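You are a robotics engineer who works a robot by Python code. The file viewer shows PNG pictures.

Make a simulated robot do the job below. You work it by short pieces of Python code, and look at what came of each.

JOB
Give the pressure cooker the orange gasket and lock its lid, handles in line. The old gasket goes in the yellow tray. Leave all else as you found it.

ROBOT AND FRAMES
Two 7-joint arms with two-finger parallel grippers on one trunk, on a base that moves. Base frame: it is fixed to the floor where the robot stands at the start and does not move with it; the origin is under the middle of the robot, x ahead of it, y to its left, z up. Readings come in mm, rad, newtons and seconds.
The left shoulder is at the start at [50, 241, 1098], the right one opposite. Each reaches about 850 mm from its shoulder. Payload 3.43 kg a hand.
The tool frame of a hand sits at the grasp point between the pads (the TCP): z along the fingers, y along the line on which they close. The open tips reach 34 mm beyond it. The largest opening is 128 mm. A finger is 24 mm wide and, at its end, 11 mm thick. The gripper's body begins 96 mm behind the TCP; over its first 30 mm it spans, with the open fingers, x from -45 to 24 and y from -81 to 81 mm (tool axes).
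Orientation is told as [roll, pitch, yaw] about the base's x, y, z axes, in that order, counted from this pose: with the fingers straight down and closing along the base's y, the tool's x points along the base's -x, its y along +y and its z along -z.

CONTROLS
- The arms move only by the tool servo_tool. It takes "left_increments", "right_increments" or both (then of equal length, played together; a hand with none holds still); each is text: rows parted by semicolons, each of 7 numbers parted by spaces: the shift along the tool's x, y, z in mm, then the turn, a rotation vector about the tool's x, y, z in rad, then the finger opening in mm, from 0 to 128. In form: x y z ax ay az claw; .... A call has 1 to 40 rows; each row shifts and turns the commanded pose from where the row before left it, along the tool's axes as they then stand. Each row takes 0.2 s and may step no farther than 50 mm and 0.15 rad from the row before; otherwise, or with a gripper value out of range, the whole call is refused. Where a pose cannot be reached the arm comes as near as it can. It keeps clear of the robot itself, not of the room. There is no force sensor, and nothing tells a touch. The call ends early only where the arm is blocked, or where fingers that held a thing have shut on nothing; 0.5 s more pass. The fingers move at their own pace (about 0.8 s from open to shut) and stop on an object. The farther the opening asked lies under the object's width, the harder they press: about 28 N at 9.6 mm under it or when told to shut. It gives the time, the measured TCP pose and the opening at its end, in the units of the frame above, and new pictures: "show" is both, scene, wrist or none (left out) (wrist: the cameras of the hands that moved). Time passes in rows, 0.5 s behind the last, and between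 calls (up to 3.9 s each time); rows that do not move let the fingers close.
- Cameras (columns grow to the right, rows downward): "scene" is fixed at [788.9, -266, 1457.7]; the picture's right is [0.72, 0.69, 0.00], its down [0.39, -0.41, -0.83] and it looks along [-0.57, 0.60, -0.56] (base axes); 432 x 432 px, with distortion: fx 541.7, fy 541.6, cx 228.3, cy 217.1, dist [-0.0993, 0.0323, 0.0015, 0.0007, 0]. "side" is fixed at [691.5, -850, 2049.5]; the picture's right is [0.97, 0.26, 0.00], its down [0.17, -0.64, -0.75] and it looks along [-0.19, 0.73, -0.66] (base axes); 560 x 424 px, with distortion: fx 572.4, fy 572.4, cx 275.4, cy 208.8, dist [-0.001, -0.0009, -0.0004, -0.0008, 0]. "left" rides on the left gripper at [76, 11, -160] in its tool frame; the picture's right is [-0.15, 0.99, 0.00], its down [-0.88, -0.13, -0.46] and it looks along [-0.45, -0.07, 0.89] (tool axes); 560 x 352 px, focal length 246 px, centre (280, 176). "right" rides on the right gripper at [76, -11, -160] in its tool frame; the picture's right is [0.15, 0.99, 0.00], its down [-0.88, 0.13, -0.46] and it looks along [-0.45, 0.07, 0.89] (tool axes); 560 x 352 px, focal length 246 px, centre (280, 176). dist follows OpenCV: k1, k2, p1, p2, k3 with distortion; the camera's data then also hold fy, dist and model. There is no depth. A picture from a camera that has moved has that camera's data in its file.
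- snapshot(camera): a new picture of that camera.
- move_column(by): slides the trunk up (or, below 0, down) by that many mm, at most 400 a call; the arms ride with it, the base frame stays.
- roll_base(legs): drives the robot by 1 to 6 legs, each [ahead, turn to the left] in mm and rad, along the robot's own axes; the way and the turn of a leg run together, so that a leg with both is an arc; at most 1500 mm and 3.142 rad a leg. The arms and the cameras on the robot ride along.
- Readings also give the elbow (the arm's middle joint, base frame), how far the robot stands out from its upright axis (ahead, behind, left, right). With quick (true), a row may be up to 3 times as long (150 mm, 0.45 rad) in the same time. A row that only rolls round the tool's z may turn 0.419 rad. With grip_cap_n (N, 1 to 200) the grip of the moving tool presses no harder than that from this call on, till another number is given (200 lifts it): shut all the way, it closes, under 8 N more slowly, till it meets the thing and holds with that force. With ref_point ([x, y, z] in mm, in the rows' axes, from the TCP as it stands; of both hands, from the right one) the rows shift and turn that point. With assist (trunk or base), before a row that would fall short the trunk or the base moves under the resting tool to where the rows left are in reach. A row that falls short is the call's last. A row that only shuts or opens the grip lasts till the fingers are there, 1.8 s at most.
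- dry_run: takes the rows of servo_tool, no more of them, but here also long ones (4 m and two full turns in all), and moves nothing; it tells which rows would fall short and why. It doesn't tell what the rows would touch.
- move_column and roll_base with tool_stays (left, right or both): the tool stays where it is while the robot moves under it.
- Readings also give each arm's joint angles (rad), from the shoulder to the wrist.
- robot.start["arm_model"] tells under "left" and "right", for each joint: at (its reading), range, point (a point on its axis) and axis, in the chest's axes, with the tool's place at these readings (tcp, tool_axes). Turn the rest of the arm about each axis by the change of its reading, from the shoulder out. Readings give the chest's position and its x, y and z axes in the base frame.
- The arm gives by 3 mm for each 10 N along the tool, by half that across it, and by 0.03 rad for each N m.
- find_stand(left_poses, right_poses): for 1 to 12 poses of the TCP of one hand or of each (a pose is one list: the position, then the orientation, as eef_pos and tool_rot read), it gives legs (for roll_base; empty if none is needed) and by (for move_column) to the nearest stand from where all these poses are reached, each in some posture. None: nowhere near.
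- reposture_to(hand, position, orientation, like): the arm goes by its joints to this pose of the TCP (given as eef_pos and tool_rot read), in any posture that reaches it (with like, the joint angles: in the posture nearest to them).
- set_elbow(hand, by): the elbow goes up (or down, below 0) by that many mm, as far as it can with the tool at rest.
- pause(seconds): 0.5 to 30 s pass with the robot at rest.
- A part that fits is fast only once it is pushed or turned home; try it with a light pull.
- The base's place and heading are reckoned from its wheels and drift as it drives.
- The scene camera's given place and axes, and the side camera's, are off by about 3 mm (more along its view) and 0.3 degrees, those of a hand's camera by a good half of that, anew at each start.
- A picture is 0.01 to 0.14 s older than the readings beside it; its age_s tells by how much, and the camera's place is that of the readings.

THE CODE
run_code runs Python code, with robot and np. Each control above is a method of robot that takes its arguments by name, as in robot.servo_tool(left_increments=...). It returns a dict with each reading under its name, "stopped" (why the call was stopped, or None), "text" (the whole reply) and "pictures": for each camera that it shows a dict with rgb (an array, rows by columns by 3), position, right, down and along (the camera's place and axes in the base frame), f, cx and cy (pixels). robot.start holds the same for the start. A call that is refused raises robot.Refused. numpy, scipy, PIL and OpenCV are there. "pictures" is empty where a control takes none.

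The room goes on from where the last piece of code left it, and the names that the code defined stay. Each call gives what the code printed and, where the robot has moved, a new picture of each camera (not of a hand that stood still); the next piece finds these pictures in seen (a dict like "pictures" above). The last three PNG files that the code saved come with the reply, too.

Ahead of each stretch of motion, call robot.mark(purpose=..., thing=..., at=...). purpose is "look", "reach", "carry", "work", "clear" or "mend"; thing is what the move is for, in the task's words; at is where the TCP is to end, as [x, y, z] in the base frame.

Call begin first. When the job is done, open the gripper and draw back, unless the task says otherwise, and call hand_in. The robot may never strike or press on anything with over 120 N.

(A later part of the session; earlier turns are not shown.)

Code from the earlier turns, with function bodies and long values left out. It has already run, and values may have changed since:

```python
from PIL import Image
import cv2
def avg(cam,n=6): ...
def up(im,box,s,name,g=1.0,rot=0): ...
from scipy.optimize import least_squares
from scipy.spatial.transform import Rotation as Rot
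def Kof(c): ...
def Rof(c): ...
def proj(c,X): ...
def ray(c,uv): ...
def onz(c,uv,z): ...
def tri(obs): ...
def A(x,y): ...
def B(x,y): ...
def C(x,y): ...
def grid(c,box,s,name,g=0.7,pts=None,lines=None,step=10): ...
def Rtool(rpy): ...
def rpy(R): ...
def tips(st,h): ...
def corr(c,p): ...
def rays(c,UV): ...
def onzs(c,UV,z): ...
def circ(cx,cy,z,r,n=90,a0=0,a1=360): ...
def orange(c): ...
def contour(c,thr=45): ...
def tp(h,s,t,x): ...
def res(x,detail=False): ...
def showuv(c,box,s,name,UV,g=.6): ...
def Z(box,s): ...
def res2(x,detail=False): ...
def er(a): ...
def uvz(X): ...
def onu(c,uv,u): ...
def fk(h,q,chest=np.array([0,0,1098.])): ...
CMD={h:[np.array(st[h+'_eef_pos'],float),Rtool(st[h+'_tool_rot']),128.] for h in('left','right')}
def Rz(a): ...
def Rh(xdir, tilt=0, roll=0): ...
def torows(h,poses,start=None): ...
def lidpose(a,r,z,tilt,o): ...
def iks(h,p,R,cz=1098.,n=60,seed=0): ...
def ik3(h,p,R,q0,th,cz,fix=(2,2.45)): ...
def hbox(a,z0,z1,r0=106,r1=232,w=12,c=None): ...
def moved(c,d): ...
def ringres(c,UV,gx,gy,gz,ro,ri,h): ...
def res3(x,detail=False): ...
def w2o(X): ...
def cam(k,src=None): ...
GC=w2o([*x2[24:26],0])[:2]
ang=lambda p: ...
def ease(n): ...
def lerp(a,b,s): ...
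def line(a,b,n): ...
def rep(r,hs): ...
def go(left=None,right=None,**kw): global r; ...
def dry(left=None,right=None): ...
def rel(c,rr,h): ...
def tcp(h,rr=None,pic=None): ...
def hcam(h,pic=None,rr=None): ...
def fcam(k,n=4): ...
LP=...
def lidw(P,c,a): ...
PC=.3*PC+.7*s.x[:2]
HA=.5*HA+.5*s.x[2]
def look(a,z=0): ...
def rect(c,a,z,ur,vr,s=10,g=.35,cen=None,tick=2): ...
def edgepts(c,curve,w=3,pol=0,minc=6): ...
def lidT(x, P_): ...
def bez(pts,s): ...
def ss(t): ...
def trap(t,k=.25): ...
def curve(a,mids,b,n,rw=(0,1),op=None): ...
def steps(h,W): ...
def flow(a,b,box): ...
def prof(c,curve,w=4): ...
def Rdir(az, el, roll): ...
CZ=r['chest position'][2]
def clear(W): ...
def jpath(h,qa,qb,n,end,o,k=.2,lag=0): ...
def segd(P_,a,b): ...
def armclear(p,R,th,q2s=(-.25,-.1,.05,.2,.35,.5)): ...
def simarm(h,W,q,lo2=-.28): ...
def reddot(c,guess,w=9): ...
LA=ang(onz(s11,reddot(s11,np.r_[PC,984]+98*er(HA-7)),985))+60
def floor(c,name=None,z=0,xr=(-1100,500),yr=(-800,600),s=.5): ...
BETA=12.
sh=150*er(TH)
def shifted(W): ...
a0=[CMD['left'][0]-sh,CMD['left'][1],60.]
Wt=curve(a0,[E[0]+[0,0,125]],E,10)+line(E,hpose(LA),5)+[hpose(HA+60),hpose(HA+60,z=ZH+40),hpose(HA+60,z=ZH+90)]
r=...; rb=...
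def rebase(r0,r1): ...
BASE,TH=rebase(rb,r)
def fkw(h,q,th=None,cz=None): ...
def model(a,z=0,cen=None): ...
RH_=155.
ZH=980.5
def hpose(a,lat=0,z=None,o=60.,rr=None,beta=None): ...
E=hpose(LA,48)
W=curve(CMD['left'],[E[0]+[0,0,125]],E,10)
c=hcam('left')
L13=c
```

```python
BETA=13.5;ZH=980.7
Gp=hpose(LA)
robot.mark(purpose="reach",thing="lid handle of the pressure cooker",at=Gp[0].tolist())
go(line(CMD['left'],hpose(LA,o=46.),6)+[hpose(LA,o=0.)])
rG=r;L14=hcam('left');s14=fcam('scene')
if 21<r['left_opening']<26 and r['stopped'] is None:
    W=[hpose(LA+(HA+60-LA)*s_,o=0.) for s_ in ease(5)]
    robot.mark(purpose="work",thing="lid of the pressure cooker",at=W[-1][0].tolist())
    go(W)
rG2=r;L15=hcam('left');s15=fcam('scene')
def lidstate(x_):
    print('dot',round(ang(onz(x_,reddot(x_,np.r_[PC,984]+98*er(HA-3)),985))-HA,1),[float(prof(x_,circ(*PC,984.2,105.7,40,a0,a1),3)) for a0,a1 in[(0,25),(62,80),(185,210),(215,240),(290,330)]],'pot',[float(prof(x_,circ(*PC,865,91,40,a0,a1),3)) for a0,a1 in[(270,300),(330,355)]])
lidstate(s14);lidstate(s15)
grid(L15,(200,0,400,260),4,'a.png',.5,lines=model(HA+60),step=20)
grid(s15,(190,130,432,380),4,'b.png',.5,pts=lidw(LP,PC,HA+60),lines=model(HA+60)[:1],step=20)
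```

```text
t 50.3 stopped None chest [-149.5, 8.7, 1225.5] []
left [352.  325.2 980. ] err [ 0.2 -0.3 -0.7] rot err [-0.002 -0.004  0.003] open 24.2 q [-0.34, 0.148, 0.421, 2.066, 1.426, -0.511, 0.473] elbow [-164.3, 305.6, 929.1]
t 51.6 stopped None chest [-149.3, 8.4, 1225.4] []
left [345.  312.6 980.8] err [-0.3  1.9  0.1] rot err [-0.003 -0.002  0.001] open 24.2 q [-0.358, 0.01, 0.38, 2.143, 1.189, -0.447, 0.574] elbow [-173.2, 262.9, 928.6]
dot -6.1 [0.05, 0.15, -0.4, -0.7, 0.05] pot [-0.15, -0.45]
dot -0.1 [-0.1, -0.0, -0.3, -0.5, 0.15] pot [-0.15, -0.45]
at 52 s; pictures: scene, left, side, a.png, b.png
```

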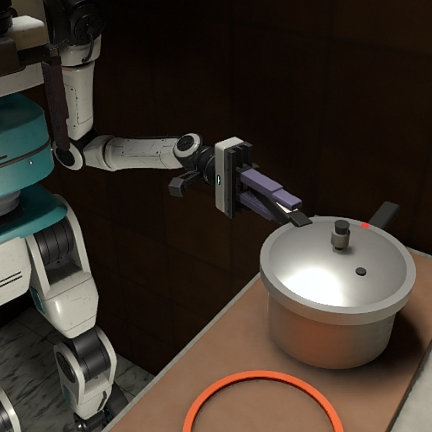

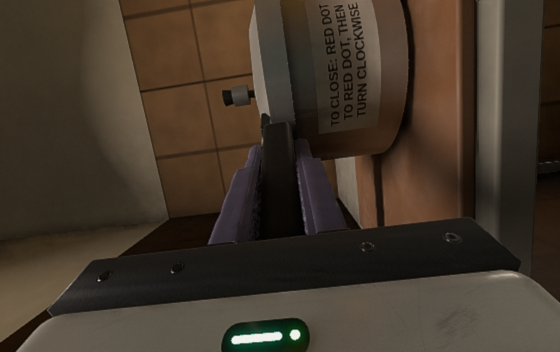

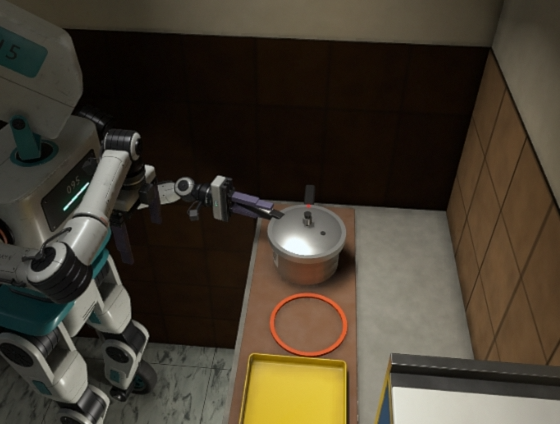

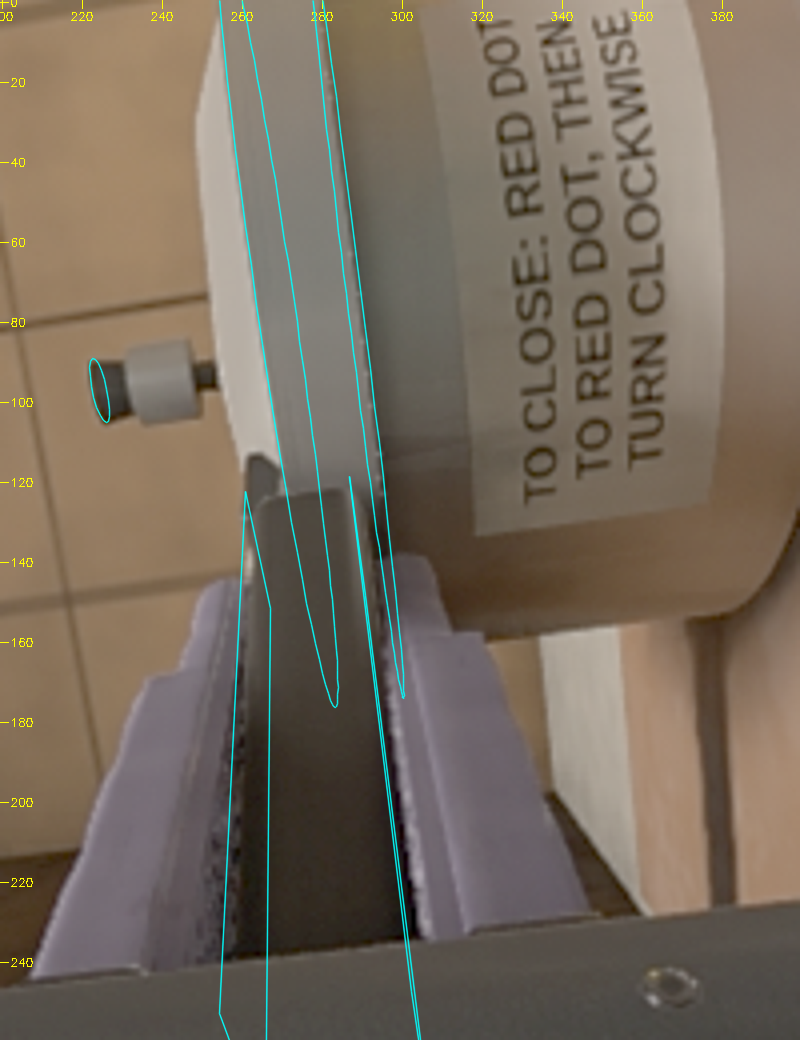

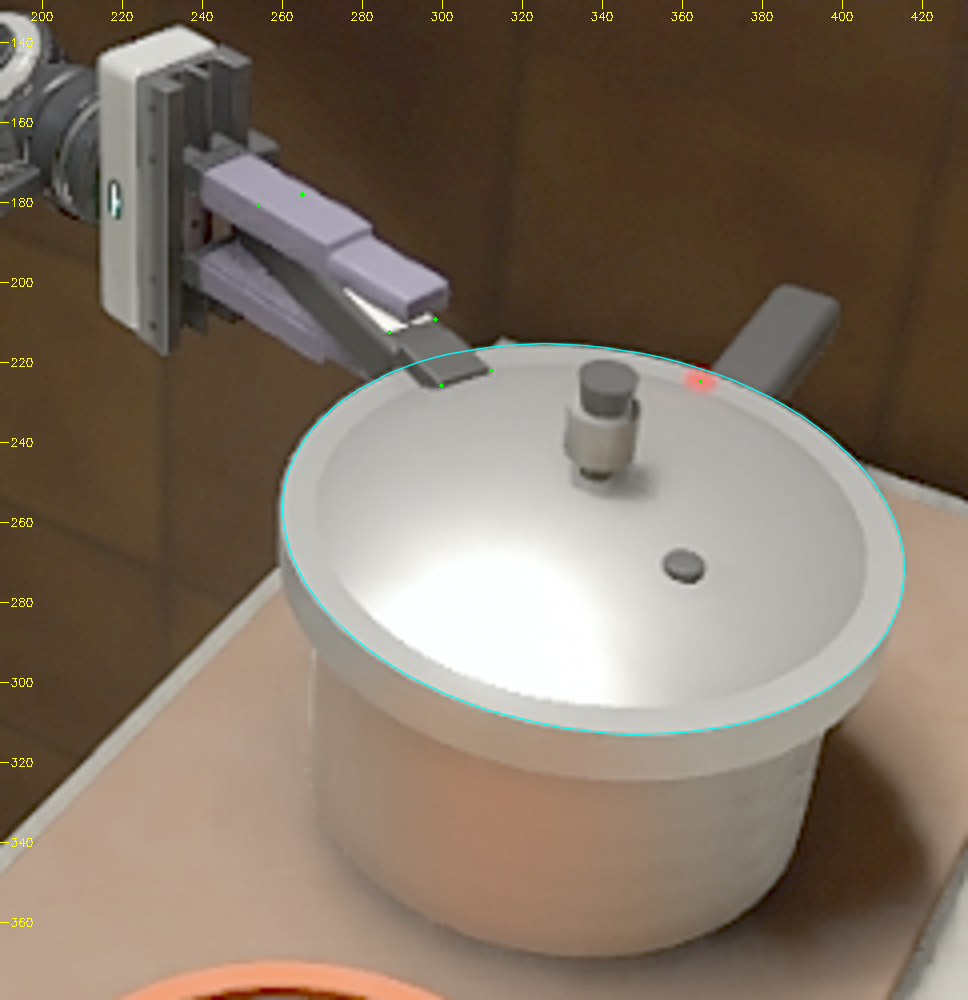

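```python
W=line(CMD['left'],hpose(HA+60,z=ZH+14,o=0.),5)
robot.mark(purpose="carry",thing="lid of the pressure cooker",at=W[-1][0].tolist())
go(W)
def look2(dz,a=None):
    a=a or HA+60;c=hcam('left');s_=fcam('scene')
    print('pot',[float(prof(s_,circ(*PC,865,91,40,a0,a1),3)) for a0,a1 in[(270,300),(330,355)]])
    grid(c,(200,0,440,260),4,'a.png',.5,lines=model(a,dz)[:3],step=20)
    grid(s_,(190,110,432,380),4,'b.png',.5,pts=lidw(LP,PC,a)+[0,0,dz],lines=model(a,dz)[:1]+[circ(*PC,865,91,30,220,380)],step=20)
    return c,s_
L16,s16=look2(14)
```

```text
t 52.9 stopped None chest [-149.1, 10.4, 1225.6] []
left [343.2 310.8 988.7] err [-2.1  0.1 -6. ] rot err [ 0.002  0.032 -0.   ] open 24.2 q [-0.337, -0.028, 0.412, 2.196, 1.061, -0.538, 0.684] elbow [-169.6, 253.1, 926.7]
pot [-0.25, -0.1]
at 53 s; pictures: scene, left, side, a.png, b.png
```

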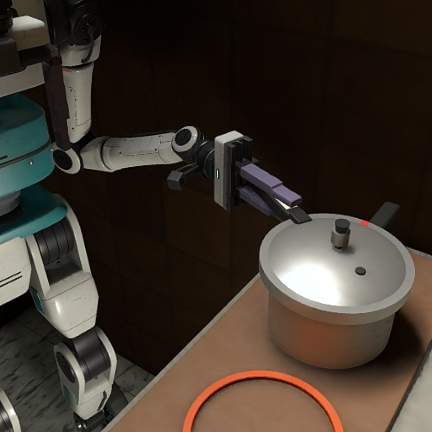

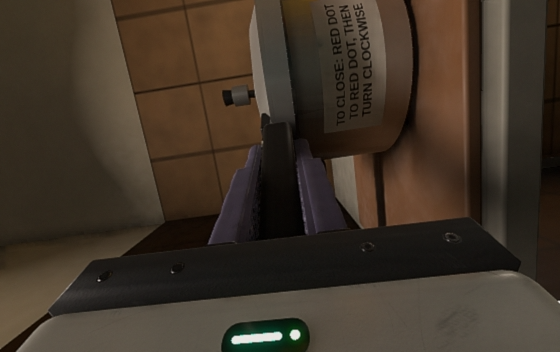

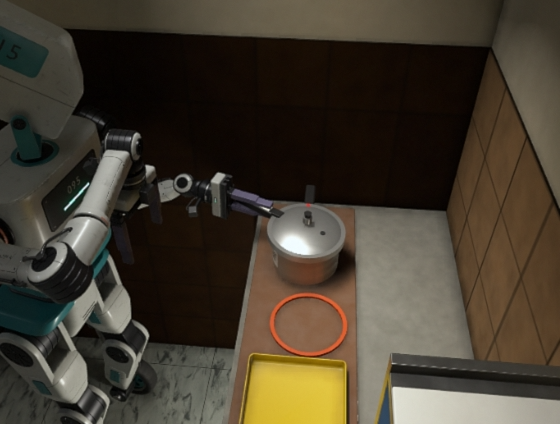

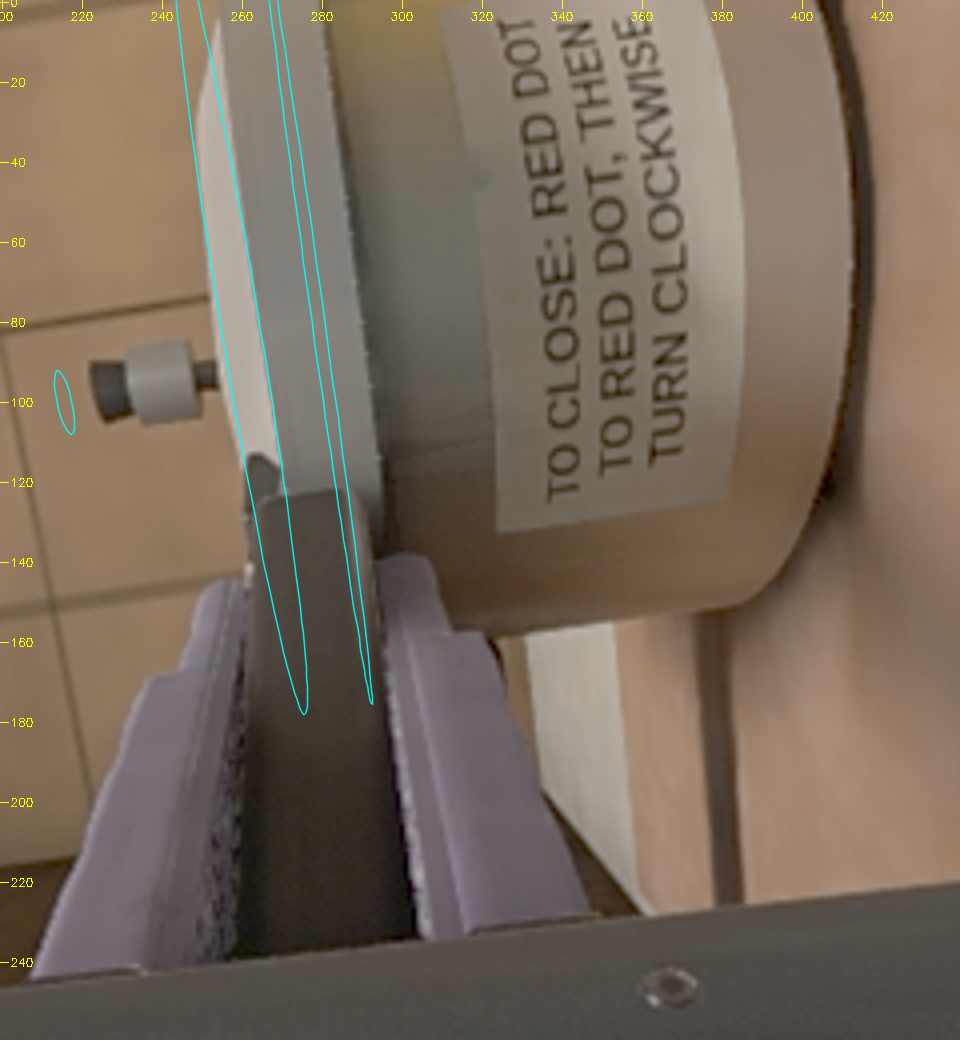

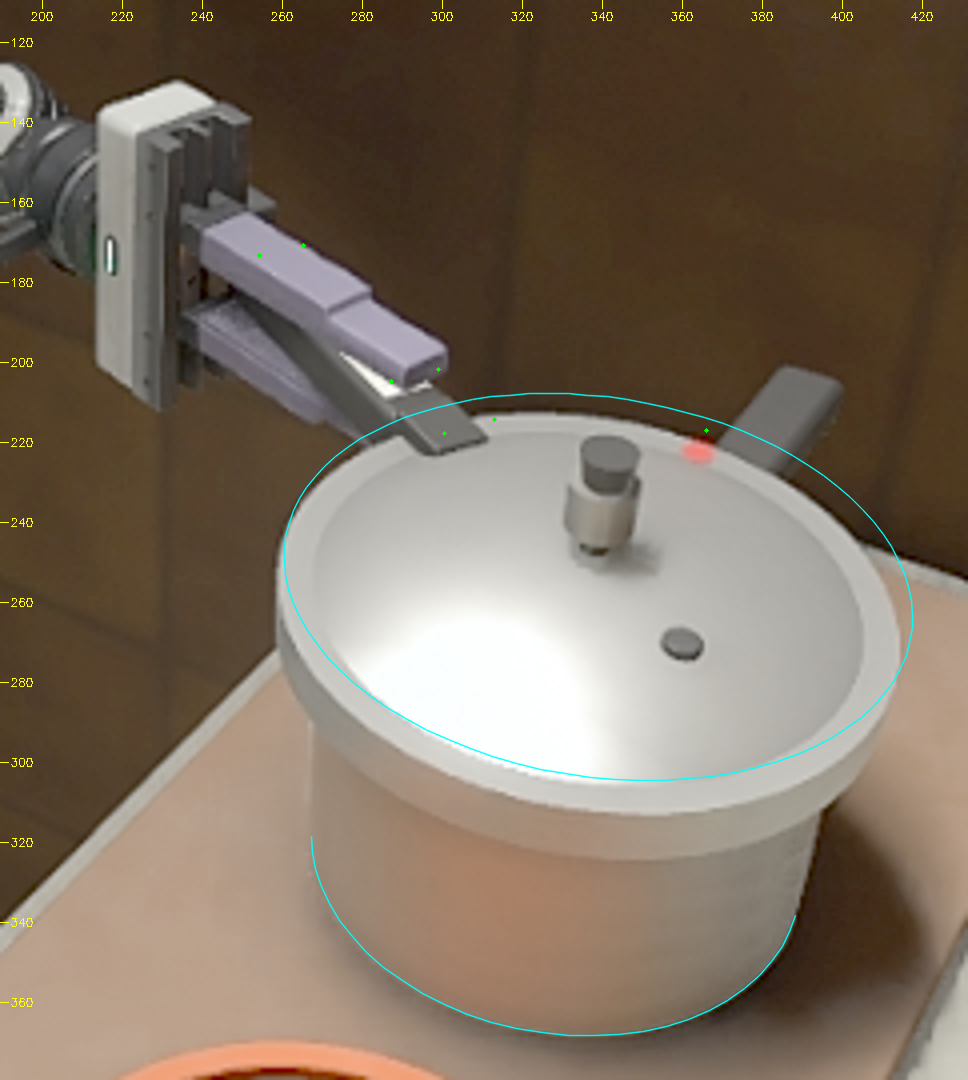

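```python
def comp(w,d,off=(0,0,0)):
    p,R,o=w;wr=p-236*R[:,2];az=np.degrees(np.arctan2(R[1,2],R[0,2]));Q=Rot.from_rotvec(-d*er(az+90-3)).as_matrix()
    return [wr+Q@(p-wr)+np.array(off),Q@R,o]
def lerr(w):
    p=np.array(r['left_eef_pos']);R=Rtool(r['left_tool_rot']);print('vs wanted',(p-w[0]).round(1),Rot.from_matrix(R@w[1].T).as_rotvec().round(3))
want=hpose(HA+60,z=ZH+12,o=0.)
W=line(CMD['left'],comp(want,.04,(1.5,0,0)),4)
robot.mark(purpose="carry",thing="lid of the pressure cooker",at=want[0].tolist())
go(W);lerr(want)
L17,s17=look2(12)
```

```text
t 53.9 stopped None chest [-149.6, 10.5, 1225.6] []
left [344.  312.5 997.8] err [-2.6  1.8 -4.3] rot err [0.003 0.024 0.007] open 24.2 q [-0.347, -0.007, 0.398, 2.189, 1.131, -0.482, 0.634] elbow [-170.1, 257.5, 925.4]
vs wanted [-1.3  1.8  5.1] [-0.004 -0.016  0.007]
pot [-0.25, -0.05]
at 54 s; pictures: scene, left, side, a.png, b.png
```

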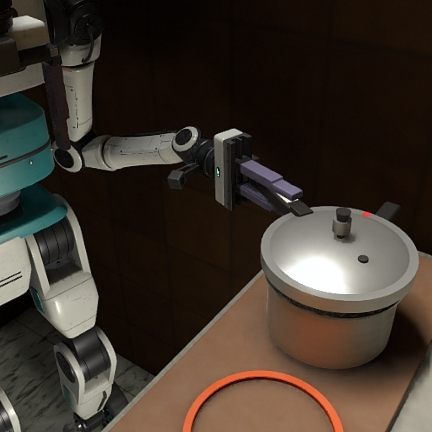

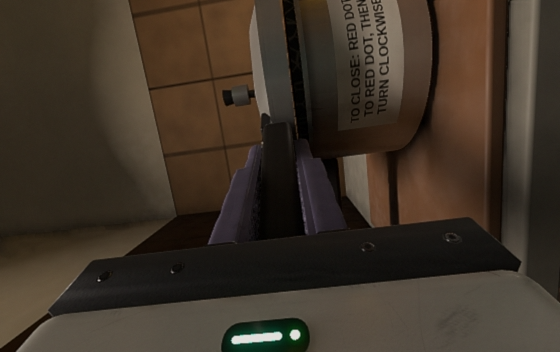

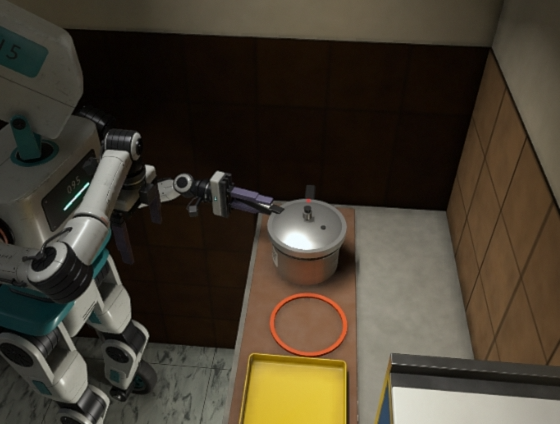

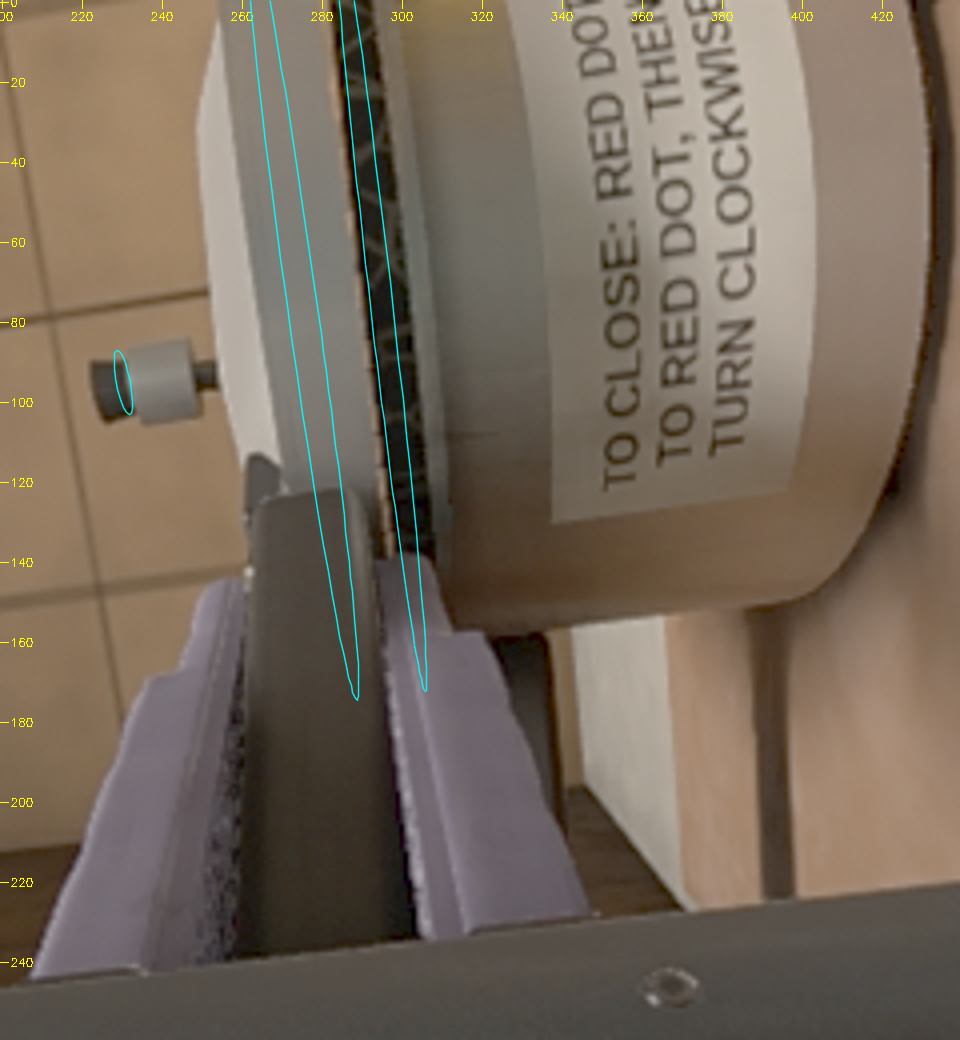

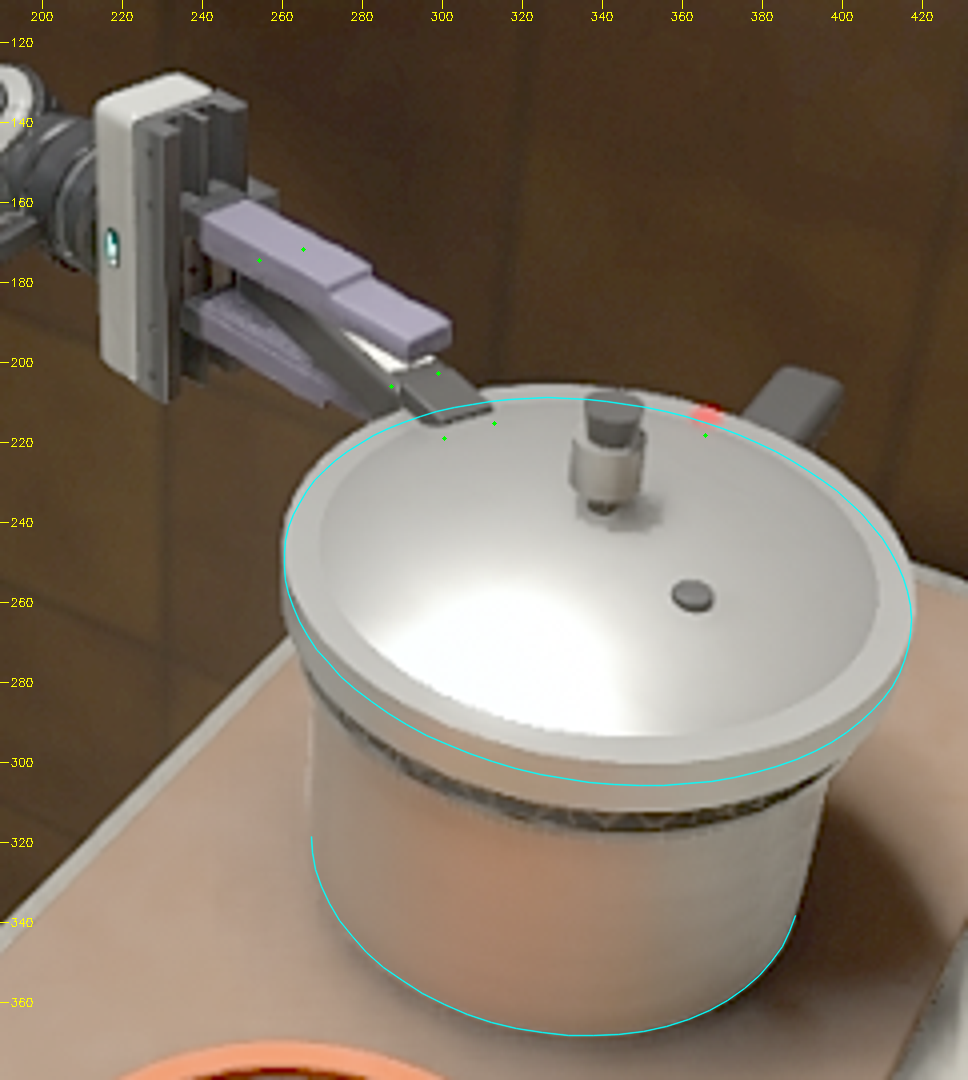

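```python
SEAT=dict(tcp=L15['tcp'],PC=PC.copy(),HA=HA)
want=hpose(HA+60,z=ZH+90,o=0.)
W=line(CMD['left'],comp(want,.025,(1.5,-1,0)),7)
if dry(W):
    robot.mark(purpose="carry",thing="lid of the pressure cooker",at=want[0].tolist())
    go(W);lerr(want)
    if r['stopped'] is None and r['left_eef_pos'][2]>1060:
        rb=r
        robot.mark(purpose="carry",thing="lid of the pressure cooker",at=[364,420,1070])
        r=robot.roll_base(legs=[[100,0.222]]);print(r['text'])
        BASE,TH=rebase(rb,r);rep(r,['left','right'])
s18=fcam('scene',8);sd18=fcam('side',8)
grid(s18,(240,150,432,380),5,'a.png',.6,lines=[circ(*PC,981,98.5)],step=20)
grid(sd18,(250,150,370,370),6,'b.png',.6,step=20)
```

```text
every row is in reach
t 56.5 stopped None chest [-149.6, 10.6, 1225.2] []
left [ 344.2  309.5 1075.3] err [-2.5 -0.2 -1.3] rot err [-0.004 -0.001  0.004] open 24.2 q [-0.22, -0.035, 0.461, 2.377, 0.845, -0.716, 0.963] elbow [-135.7, 247.1, 916.9]
vs wanted [-1.1 -1.2  4.6] [-0.008 -0.025  0.004]
t: 58.2
left_eef_pos: [367.7, 417.5, 1074.1]
left_tool_rot: [-1.596, 0.008, 1.673]
left_opening: 24.2
left_joint angles: [-0.22, -0.037, 0.461, 2.379, 0.84, -0.719, 0.969]
left_elbow: [-81.5, 250.8, 918.9]
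right_eef_pos: [256.0, 59.9, 1149.2]
right_tool_rot: [-0.001, 0.001, 0.166]
right_opening: 127.9
right_joint angles: [1.89, 0.239, -1.332, 1.913, -1.166, 1.751, -1.396]
right_elbow: [340.1, -223.0, 1325.0]
trunk travel left (down, up): [-396.0, 5.0]
robot x, y, heading: [-43.6, 14.0, 0.164]
stands out: [508.0, 280.0, 395.0, 352.0]
chest position: [-45.2, 13.8, 1225.5]
chest axes: [[0.9869, 0.1615, -0.0003], [-0.1615, 0.9869, -0.0002], [0.0002, 0.0003, 1.0]]
t 58.2 stopped None chest [-45.2, 13.8, 1225.5] []
left [ 367.7  417.5 1074.1] err [-3.9  1.2 -2.5] rot err [-0.007 -0.001  0.004] open 24.2 q [-0.22, -0.037, 0.461, 2.379, 0.84, -0.719, 0.969] elbow [-81.5, 250.8, 918.9]
right [ 256.    59.9 1149.2] err [-1.8  1.8 -1. ] rot err [ 0.002  0.001 -0.001] open 127.9 q [1.89, 0.239, -1.332, 1.913, -1.166, 1.751, -1.396] elbow [340.1, -223.0, 1325.0]
at 58 s; pictures: scene, right, left, side, a.png, b.png
```

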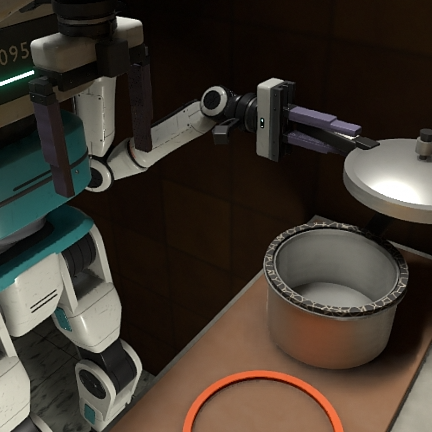

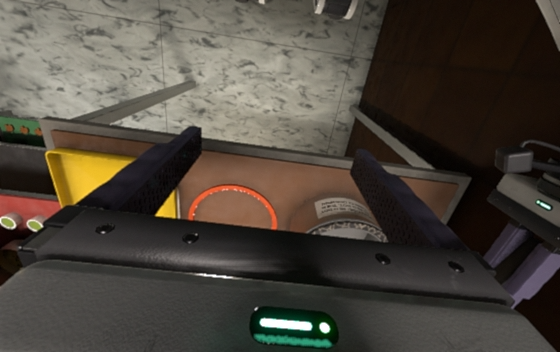

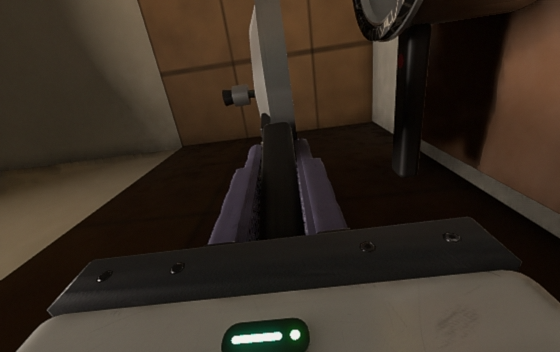

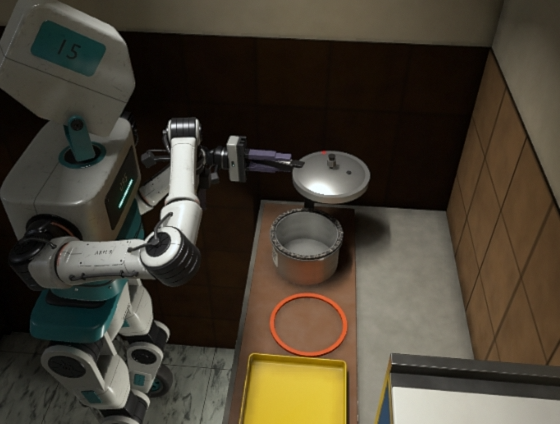

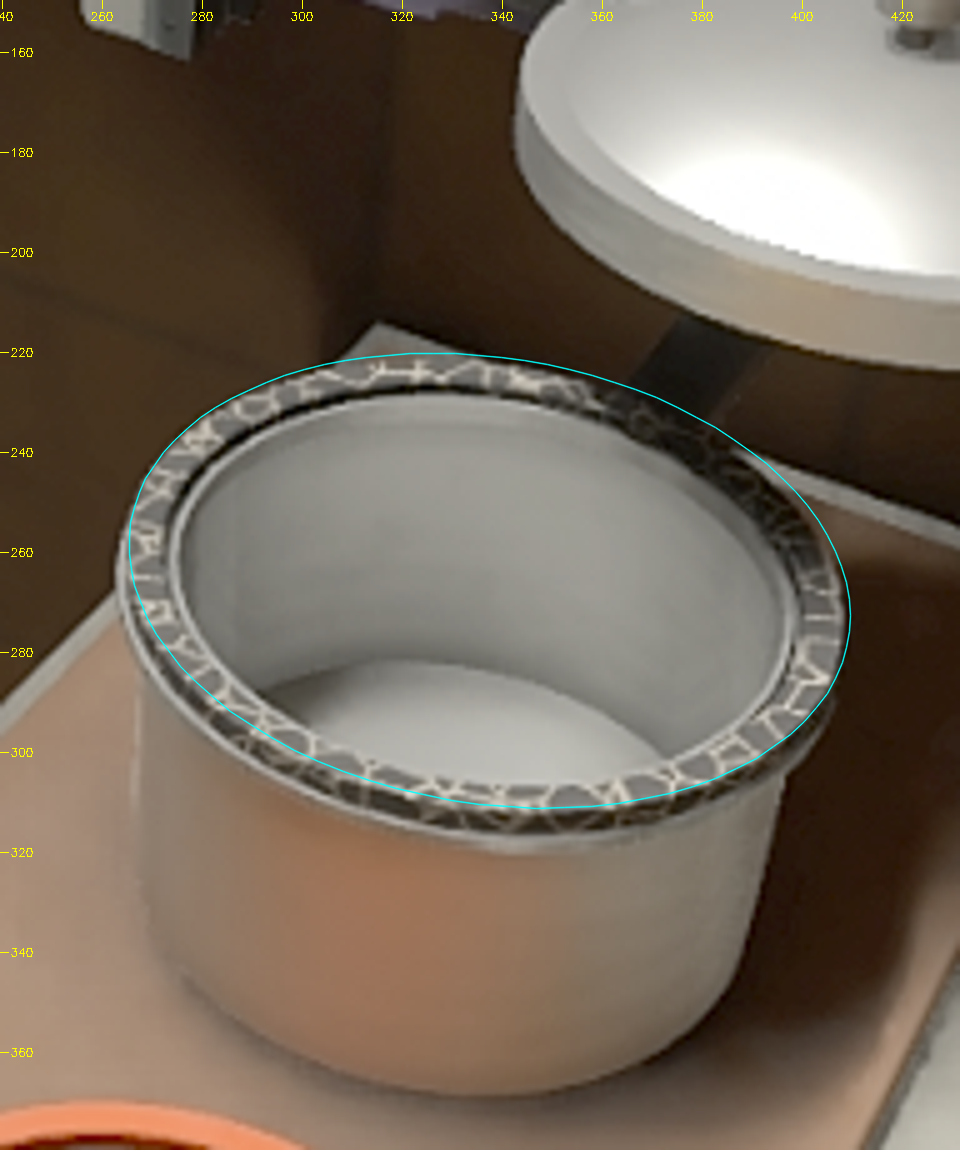

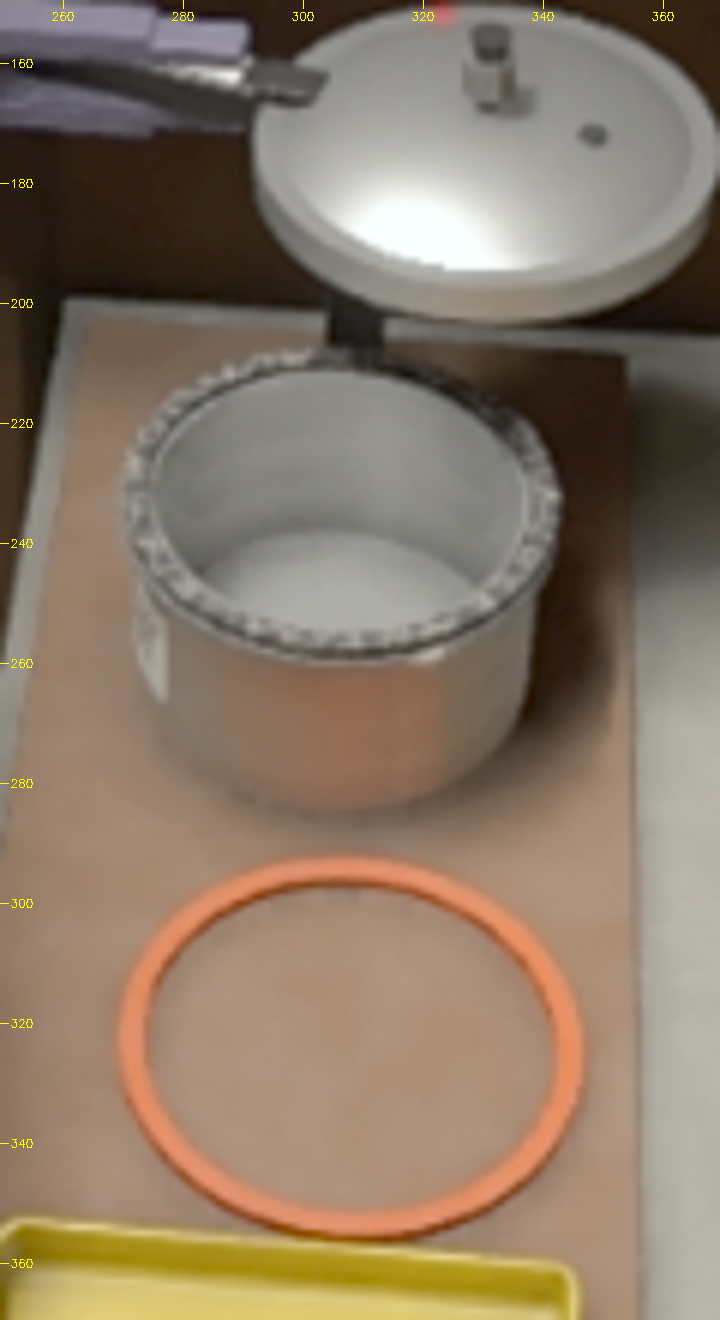

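```python
c=hcam('right');R18=c
grid(s18,(40,110,170,210),8,'a.png',.45,pts=tips(r,'right'))
grid(c,(160,170,420,250),6,'b.png',.6,lines=[circ(*GC,869,98.3),circ(*PC,980,98.3)],step=20)
c=hcam('left');L18=c
grid(c,(330,0,450,60),12,'c.png',.5,lines=[circ(*PC,980,98.3)],step=20)
```

```text
at 58 s; pictures: a.png, b.png, c.png
```

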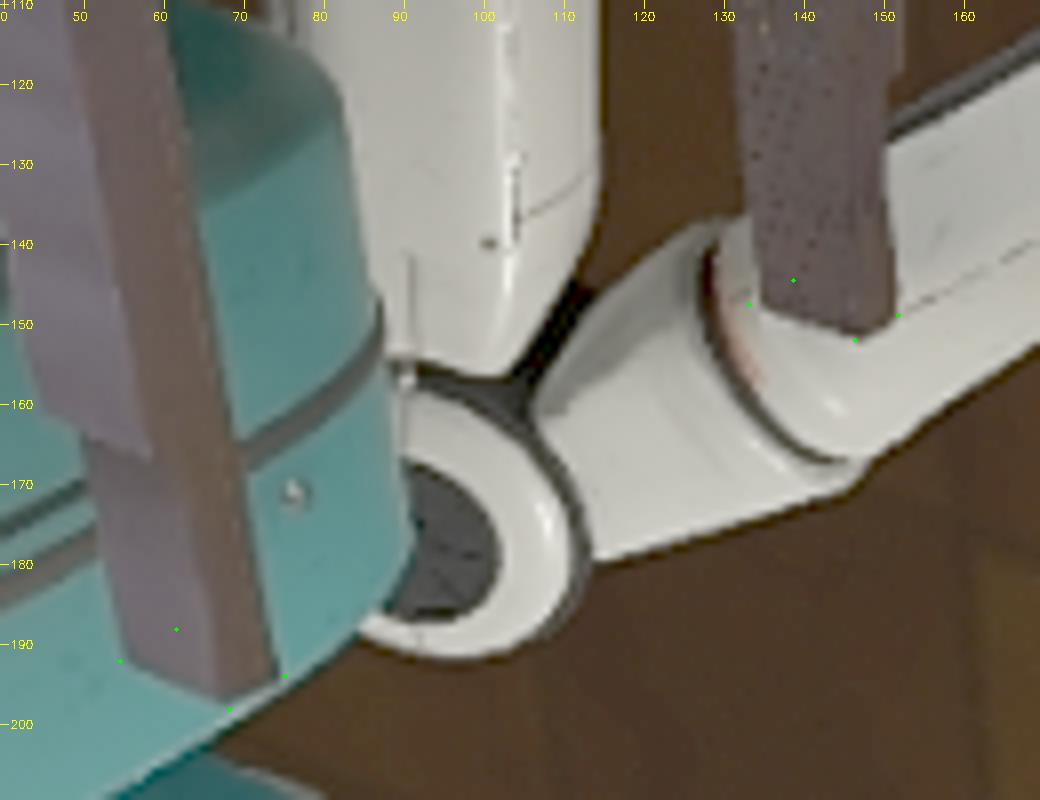

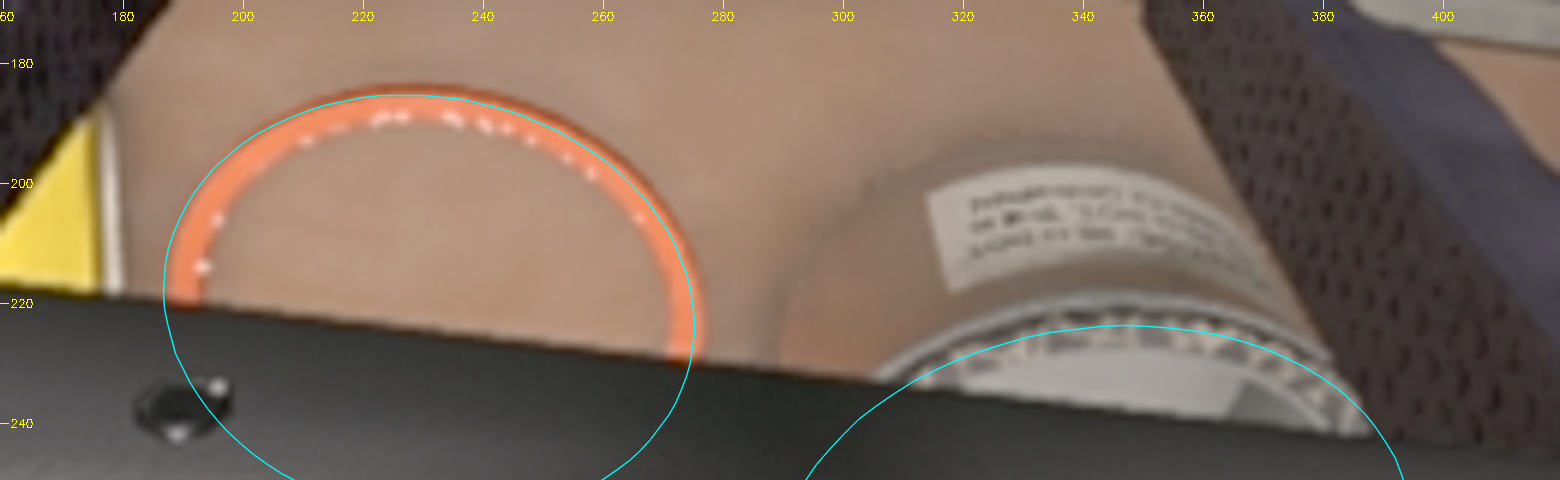

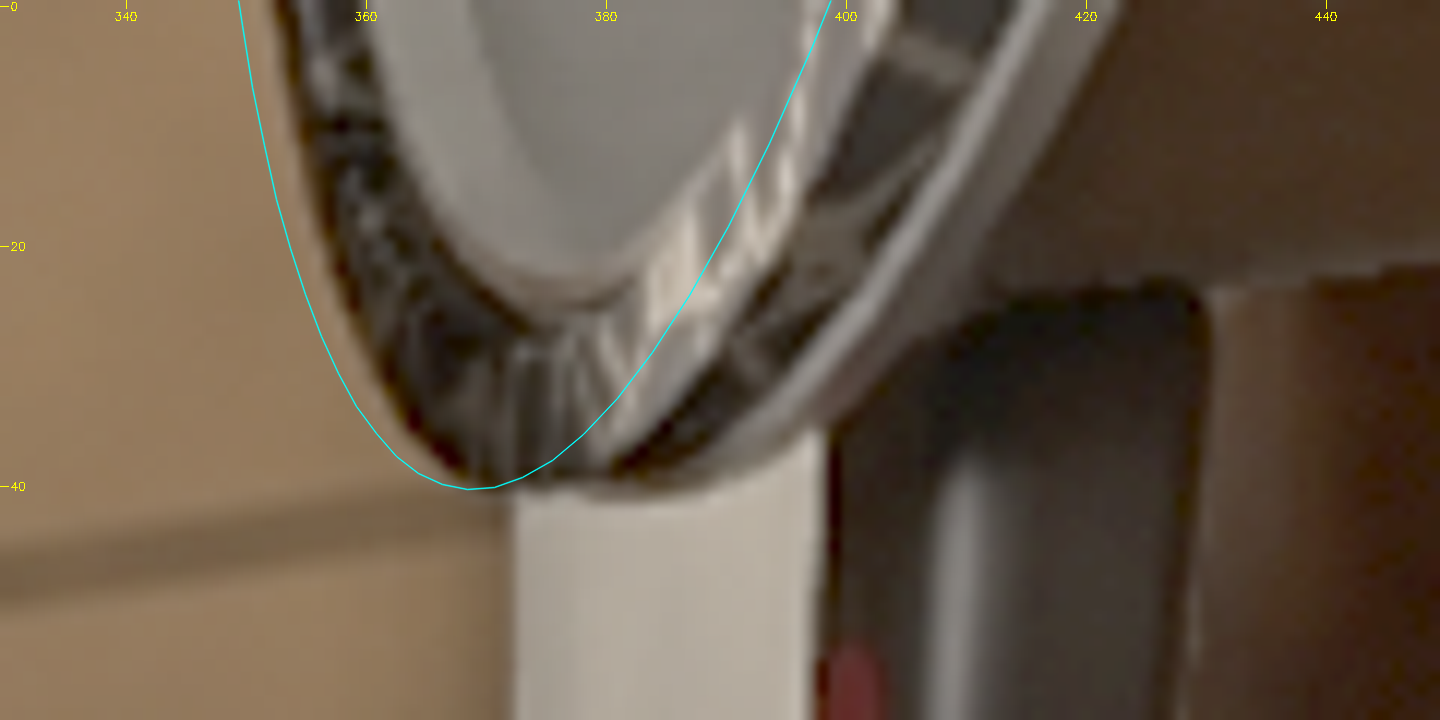

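```python
CMD['right']=[np.array(r['right_eef_pos'],float)+[.5,-.5,.3],Rtool(r['right_tool_rot']),128.]
AL=240.
def rpose(cen,al,ztip,o,rr=93.): return [np.r_[cen,ztip+34]+rr*er(al),Rh(al-90),o]
Pp=rpose(PC,AL,1000,36.)
W=curve(CMD['right'],[Pp[0]+[-15,-10,95]],Pp,11)
print(steps('right',W))
if dry(right=W+[rpose(PC,AL,972,36.)]):
    robot.mark(purpose="reach",thing="old gasket",at=Pp[0].tolist())
    go(right=W)
c=hcam('right',avg('right',8));R19=c;r19=r;s19=fcam('scene',8)
grid(c,(230,20,520,260),5,'a.png',.6,lines=[circ(*PC,979,98.3)],pts=tips(r,'right'),step=20)
grid(s19,(240,190,432,380),5,'b.png',.6,pts=tips(r,'right'),step=20)
```

```text
(np.float64(38.8), 0.08358795973175548)
every row is in reach
t 61.3 stopped None chest [-44.3, 14.6, 1223.9] []
right [ 444.4  174.7 1034.2] err [ 0.8 -0.4  0.2] rot err [ 0.001 -0.     0.001] open 36.1 q [1.684, -0.148, -1.597, 0.935, -1.456, 1.602, -1.372] elbow [332.2, -102.7, 1260.7]
at 61 s; pictures: scene, right, side, a.png, b.png
```

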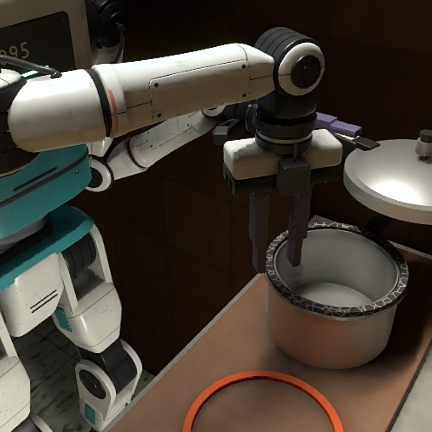

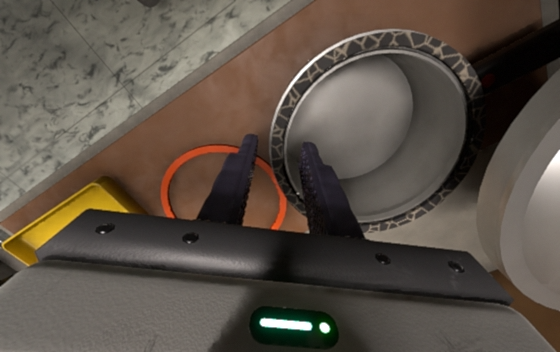

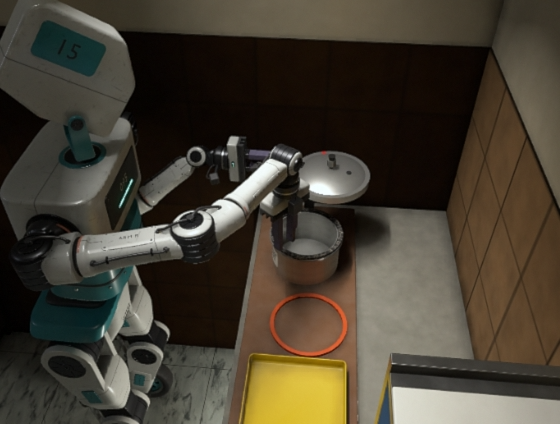

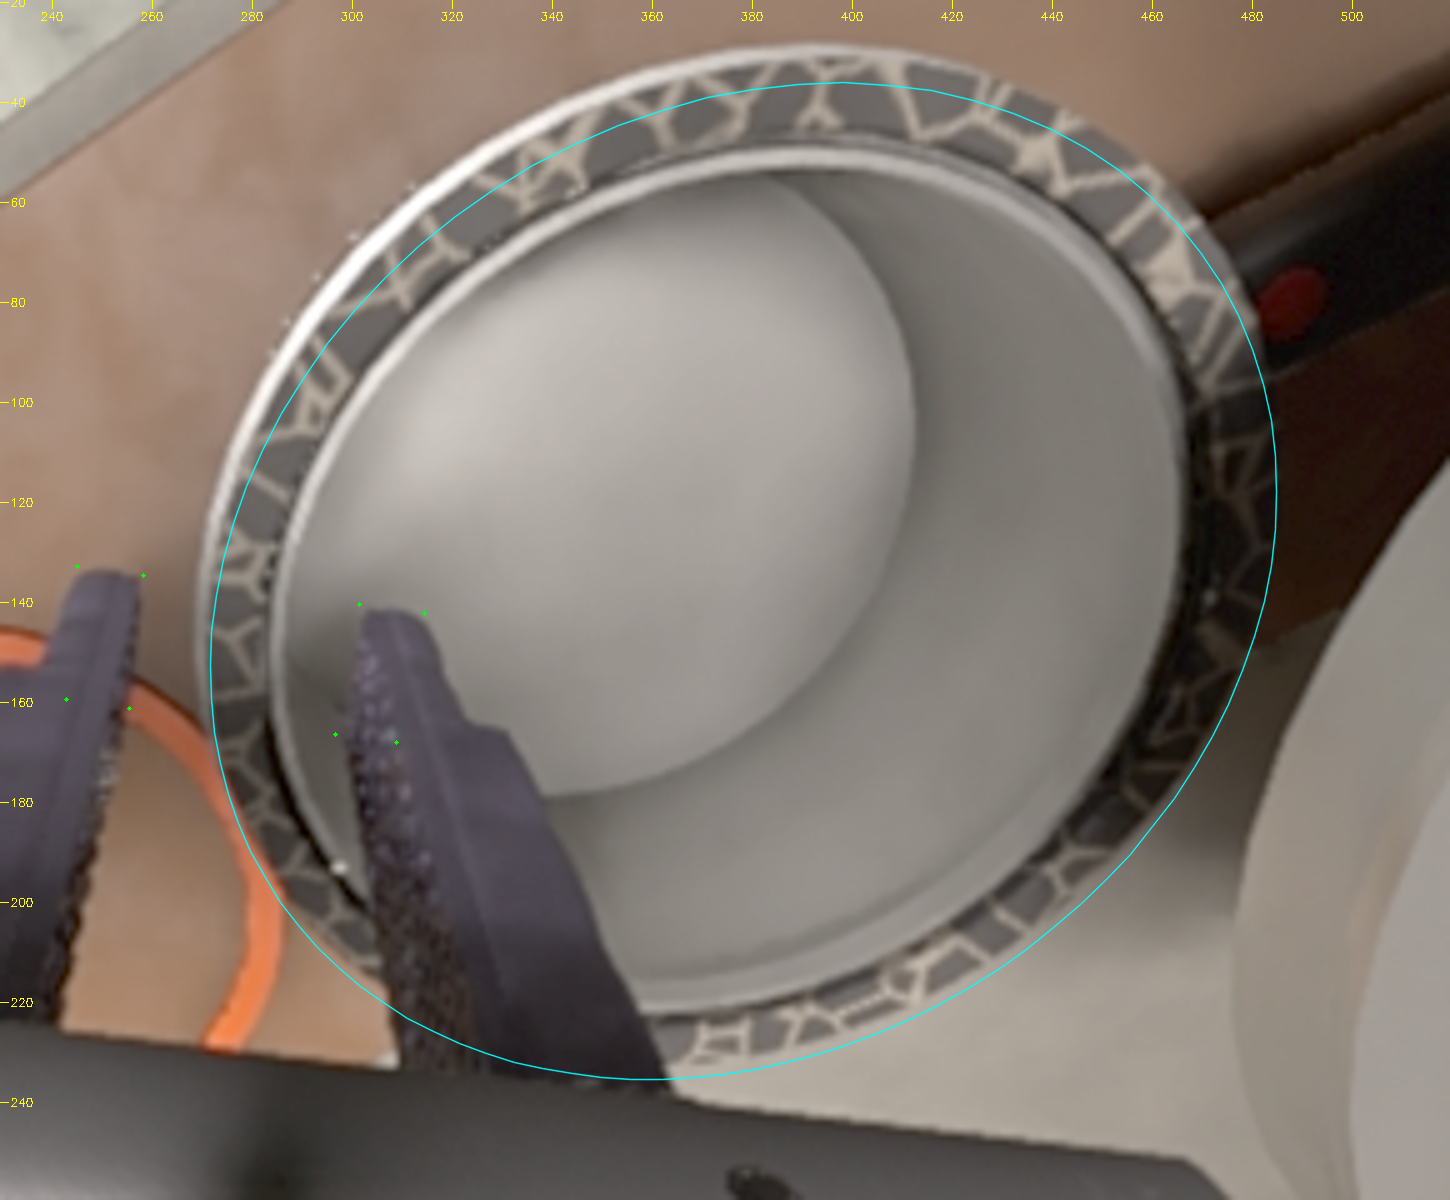

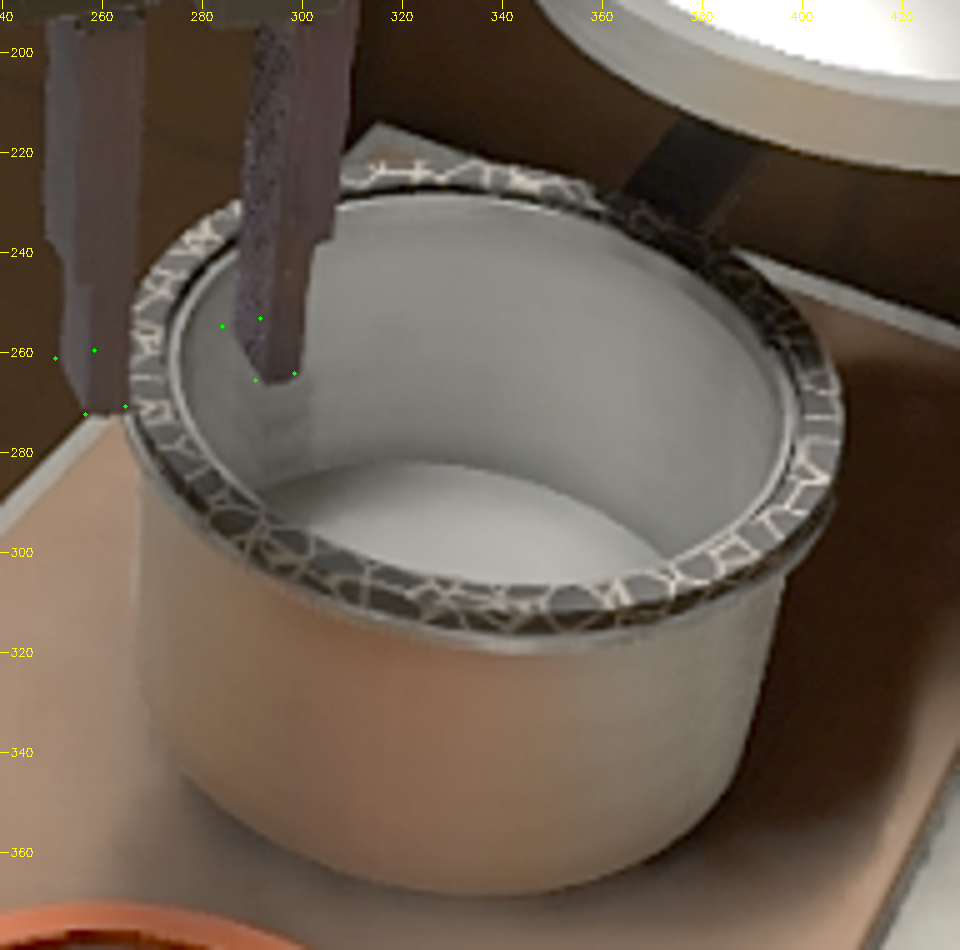

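```python
Zr=Z((230,20),5)
def cfit(c,UV,z):
    P_=onzs(c,UV,z)[:,:2];s=least_squares(lambda x:np.hypot(*(P_-x[:2]).T)-x[2],[*P_.mean(0),90],loss='soft_l1',f_scale=.4);return s.x,np.median(abs(s.fun))
lipo=Zr([(810,147),(1184,480),(1170,620),(1100,790),(1000,900),(850,985),(680,1015),(1150,310),(1040,200),(272,640),(365,365),(490,245),(645,172)])
for z in(972,974,976):print(z,cfit(R19,lipo,z))
cenR=cfit(R19,lipo,974)[0][:2]
def polar(c,cen,z,r0=72,r1=110,s=8,g=.6,n=1440):
    a,rr=np.meshgrid(np.radians(np.arange(n)*360/n),np.arange(r1,r0,-1/s))
    uv=proj(c,np.c_[cen[0]+(rr*np.cos(a)).ravel(),cen[1]+(rr*np.sin(a)).ravel(),np.full(a.size,z)]).astype(np.float32)
    im=cv2.remap((255*(c['rgb']/255.)**g).astype(np.uint8),uv[:,0].reshape(a.shape),uv[:,1].reshape(a.shape),cv2.INTER_CUBIC)
    for R_ in range(int(r0)+1,int(r1)):
        for d in range(0,360,30):
            x=int(d*n/360);y=int((r1-R_)*s);cv2.line(im,(x,y),(x+(14 if R_%5==0 else 4),y),(0,255,255),1)
            if R_%10==0 and d%90==0:cv2.putText(im,str(R_),(x+16,y+4),0,.4,(0,255,255))
    for d in range(0,360,30):cv2.putText(im,str(d),(int(d*n/360),12),0,.4,(255,255,0))
    return im
Image.fromarray(np.vstack([polar(R19,cenR,974),polar(s18,PC+[-.5,0],974),polar(sd18,PC+[-.5,0],974),polar(s18,GC,869)])).save('a.png')
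Image.fromarray(np.vstack([polar(R19,GC+cenR-PC,869),polar(sd18,GC,869),polar(L13,GC,869,50,140,5)])).save('b.png')
```

```text
972 (array([489.14 , 257.162,  88.792]), np.float64(0.9959388958764634))
974 (array([488.11 , 256.68 ,  87.999]), np.float64(0.985120632359056))
976 (array([487.079, 256.198,  87.205]), np.float64(0.9743546104019885))
at 61 s; pictures: a.png, b.png
```

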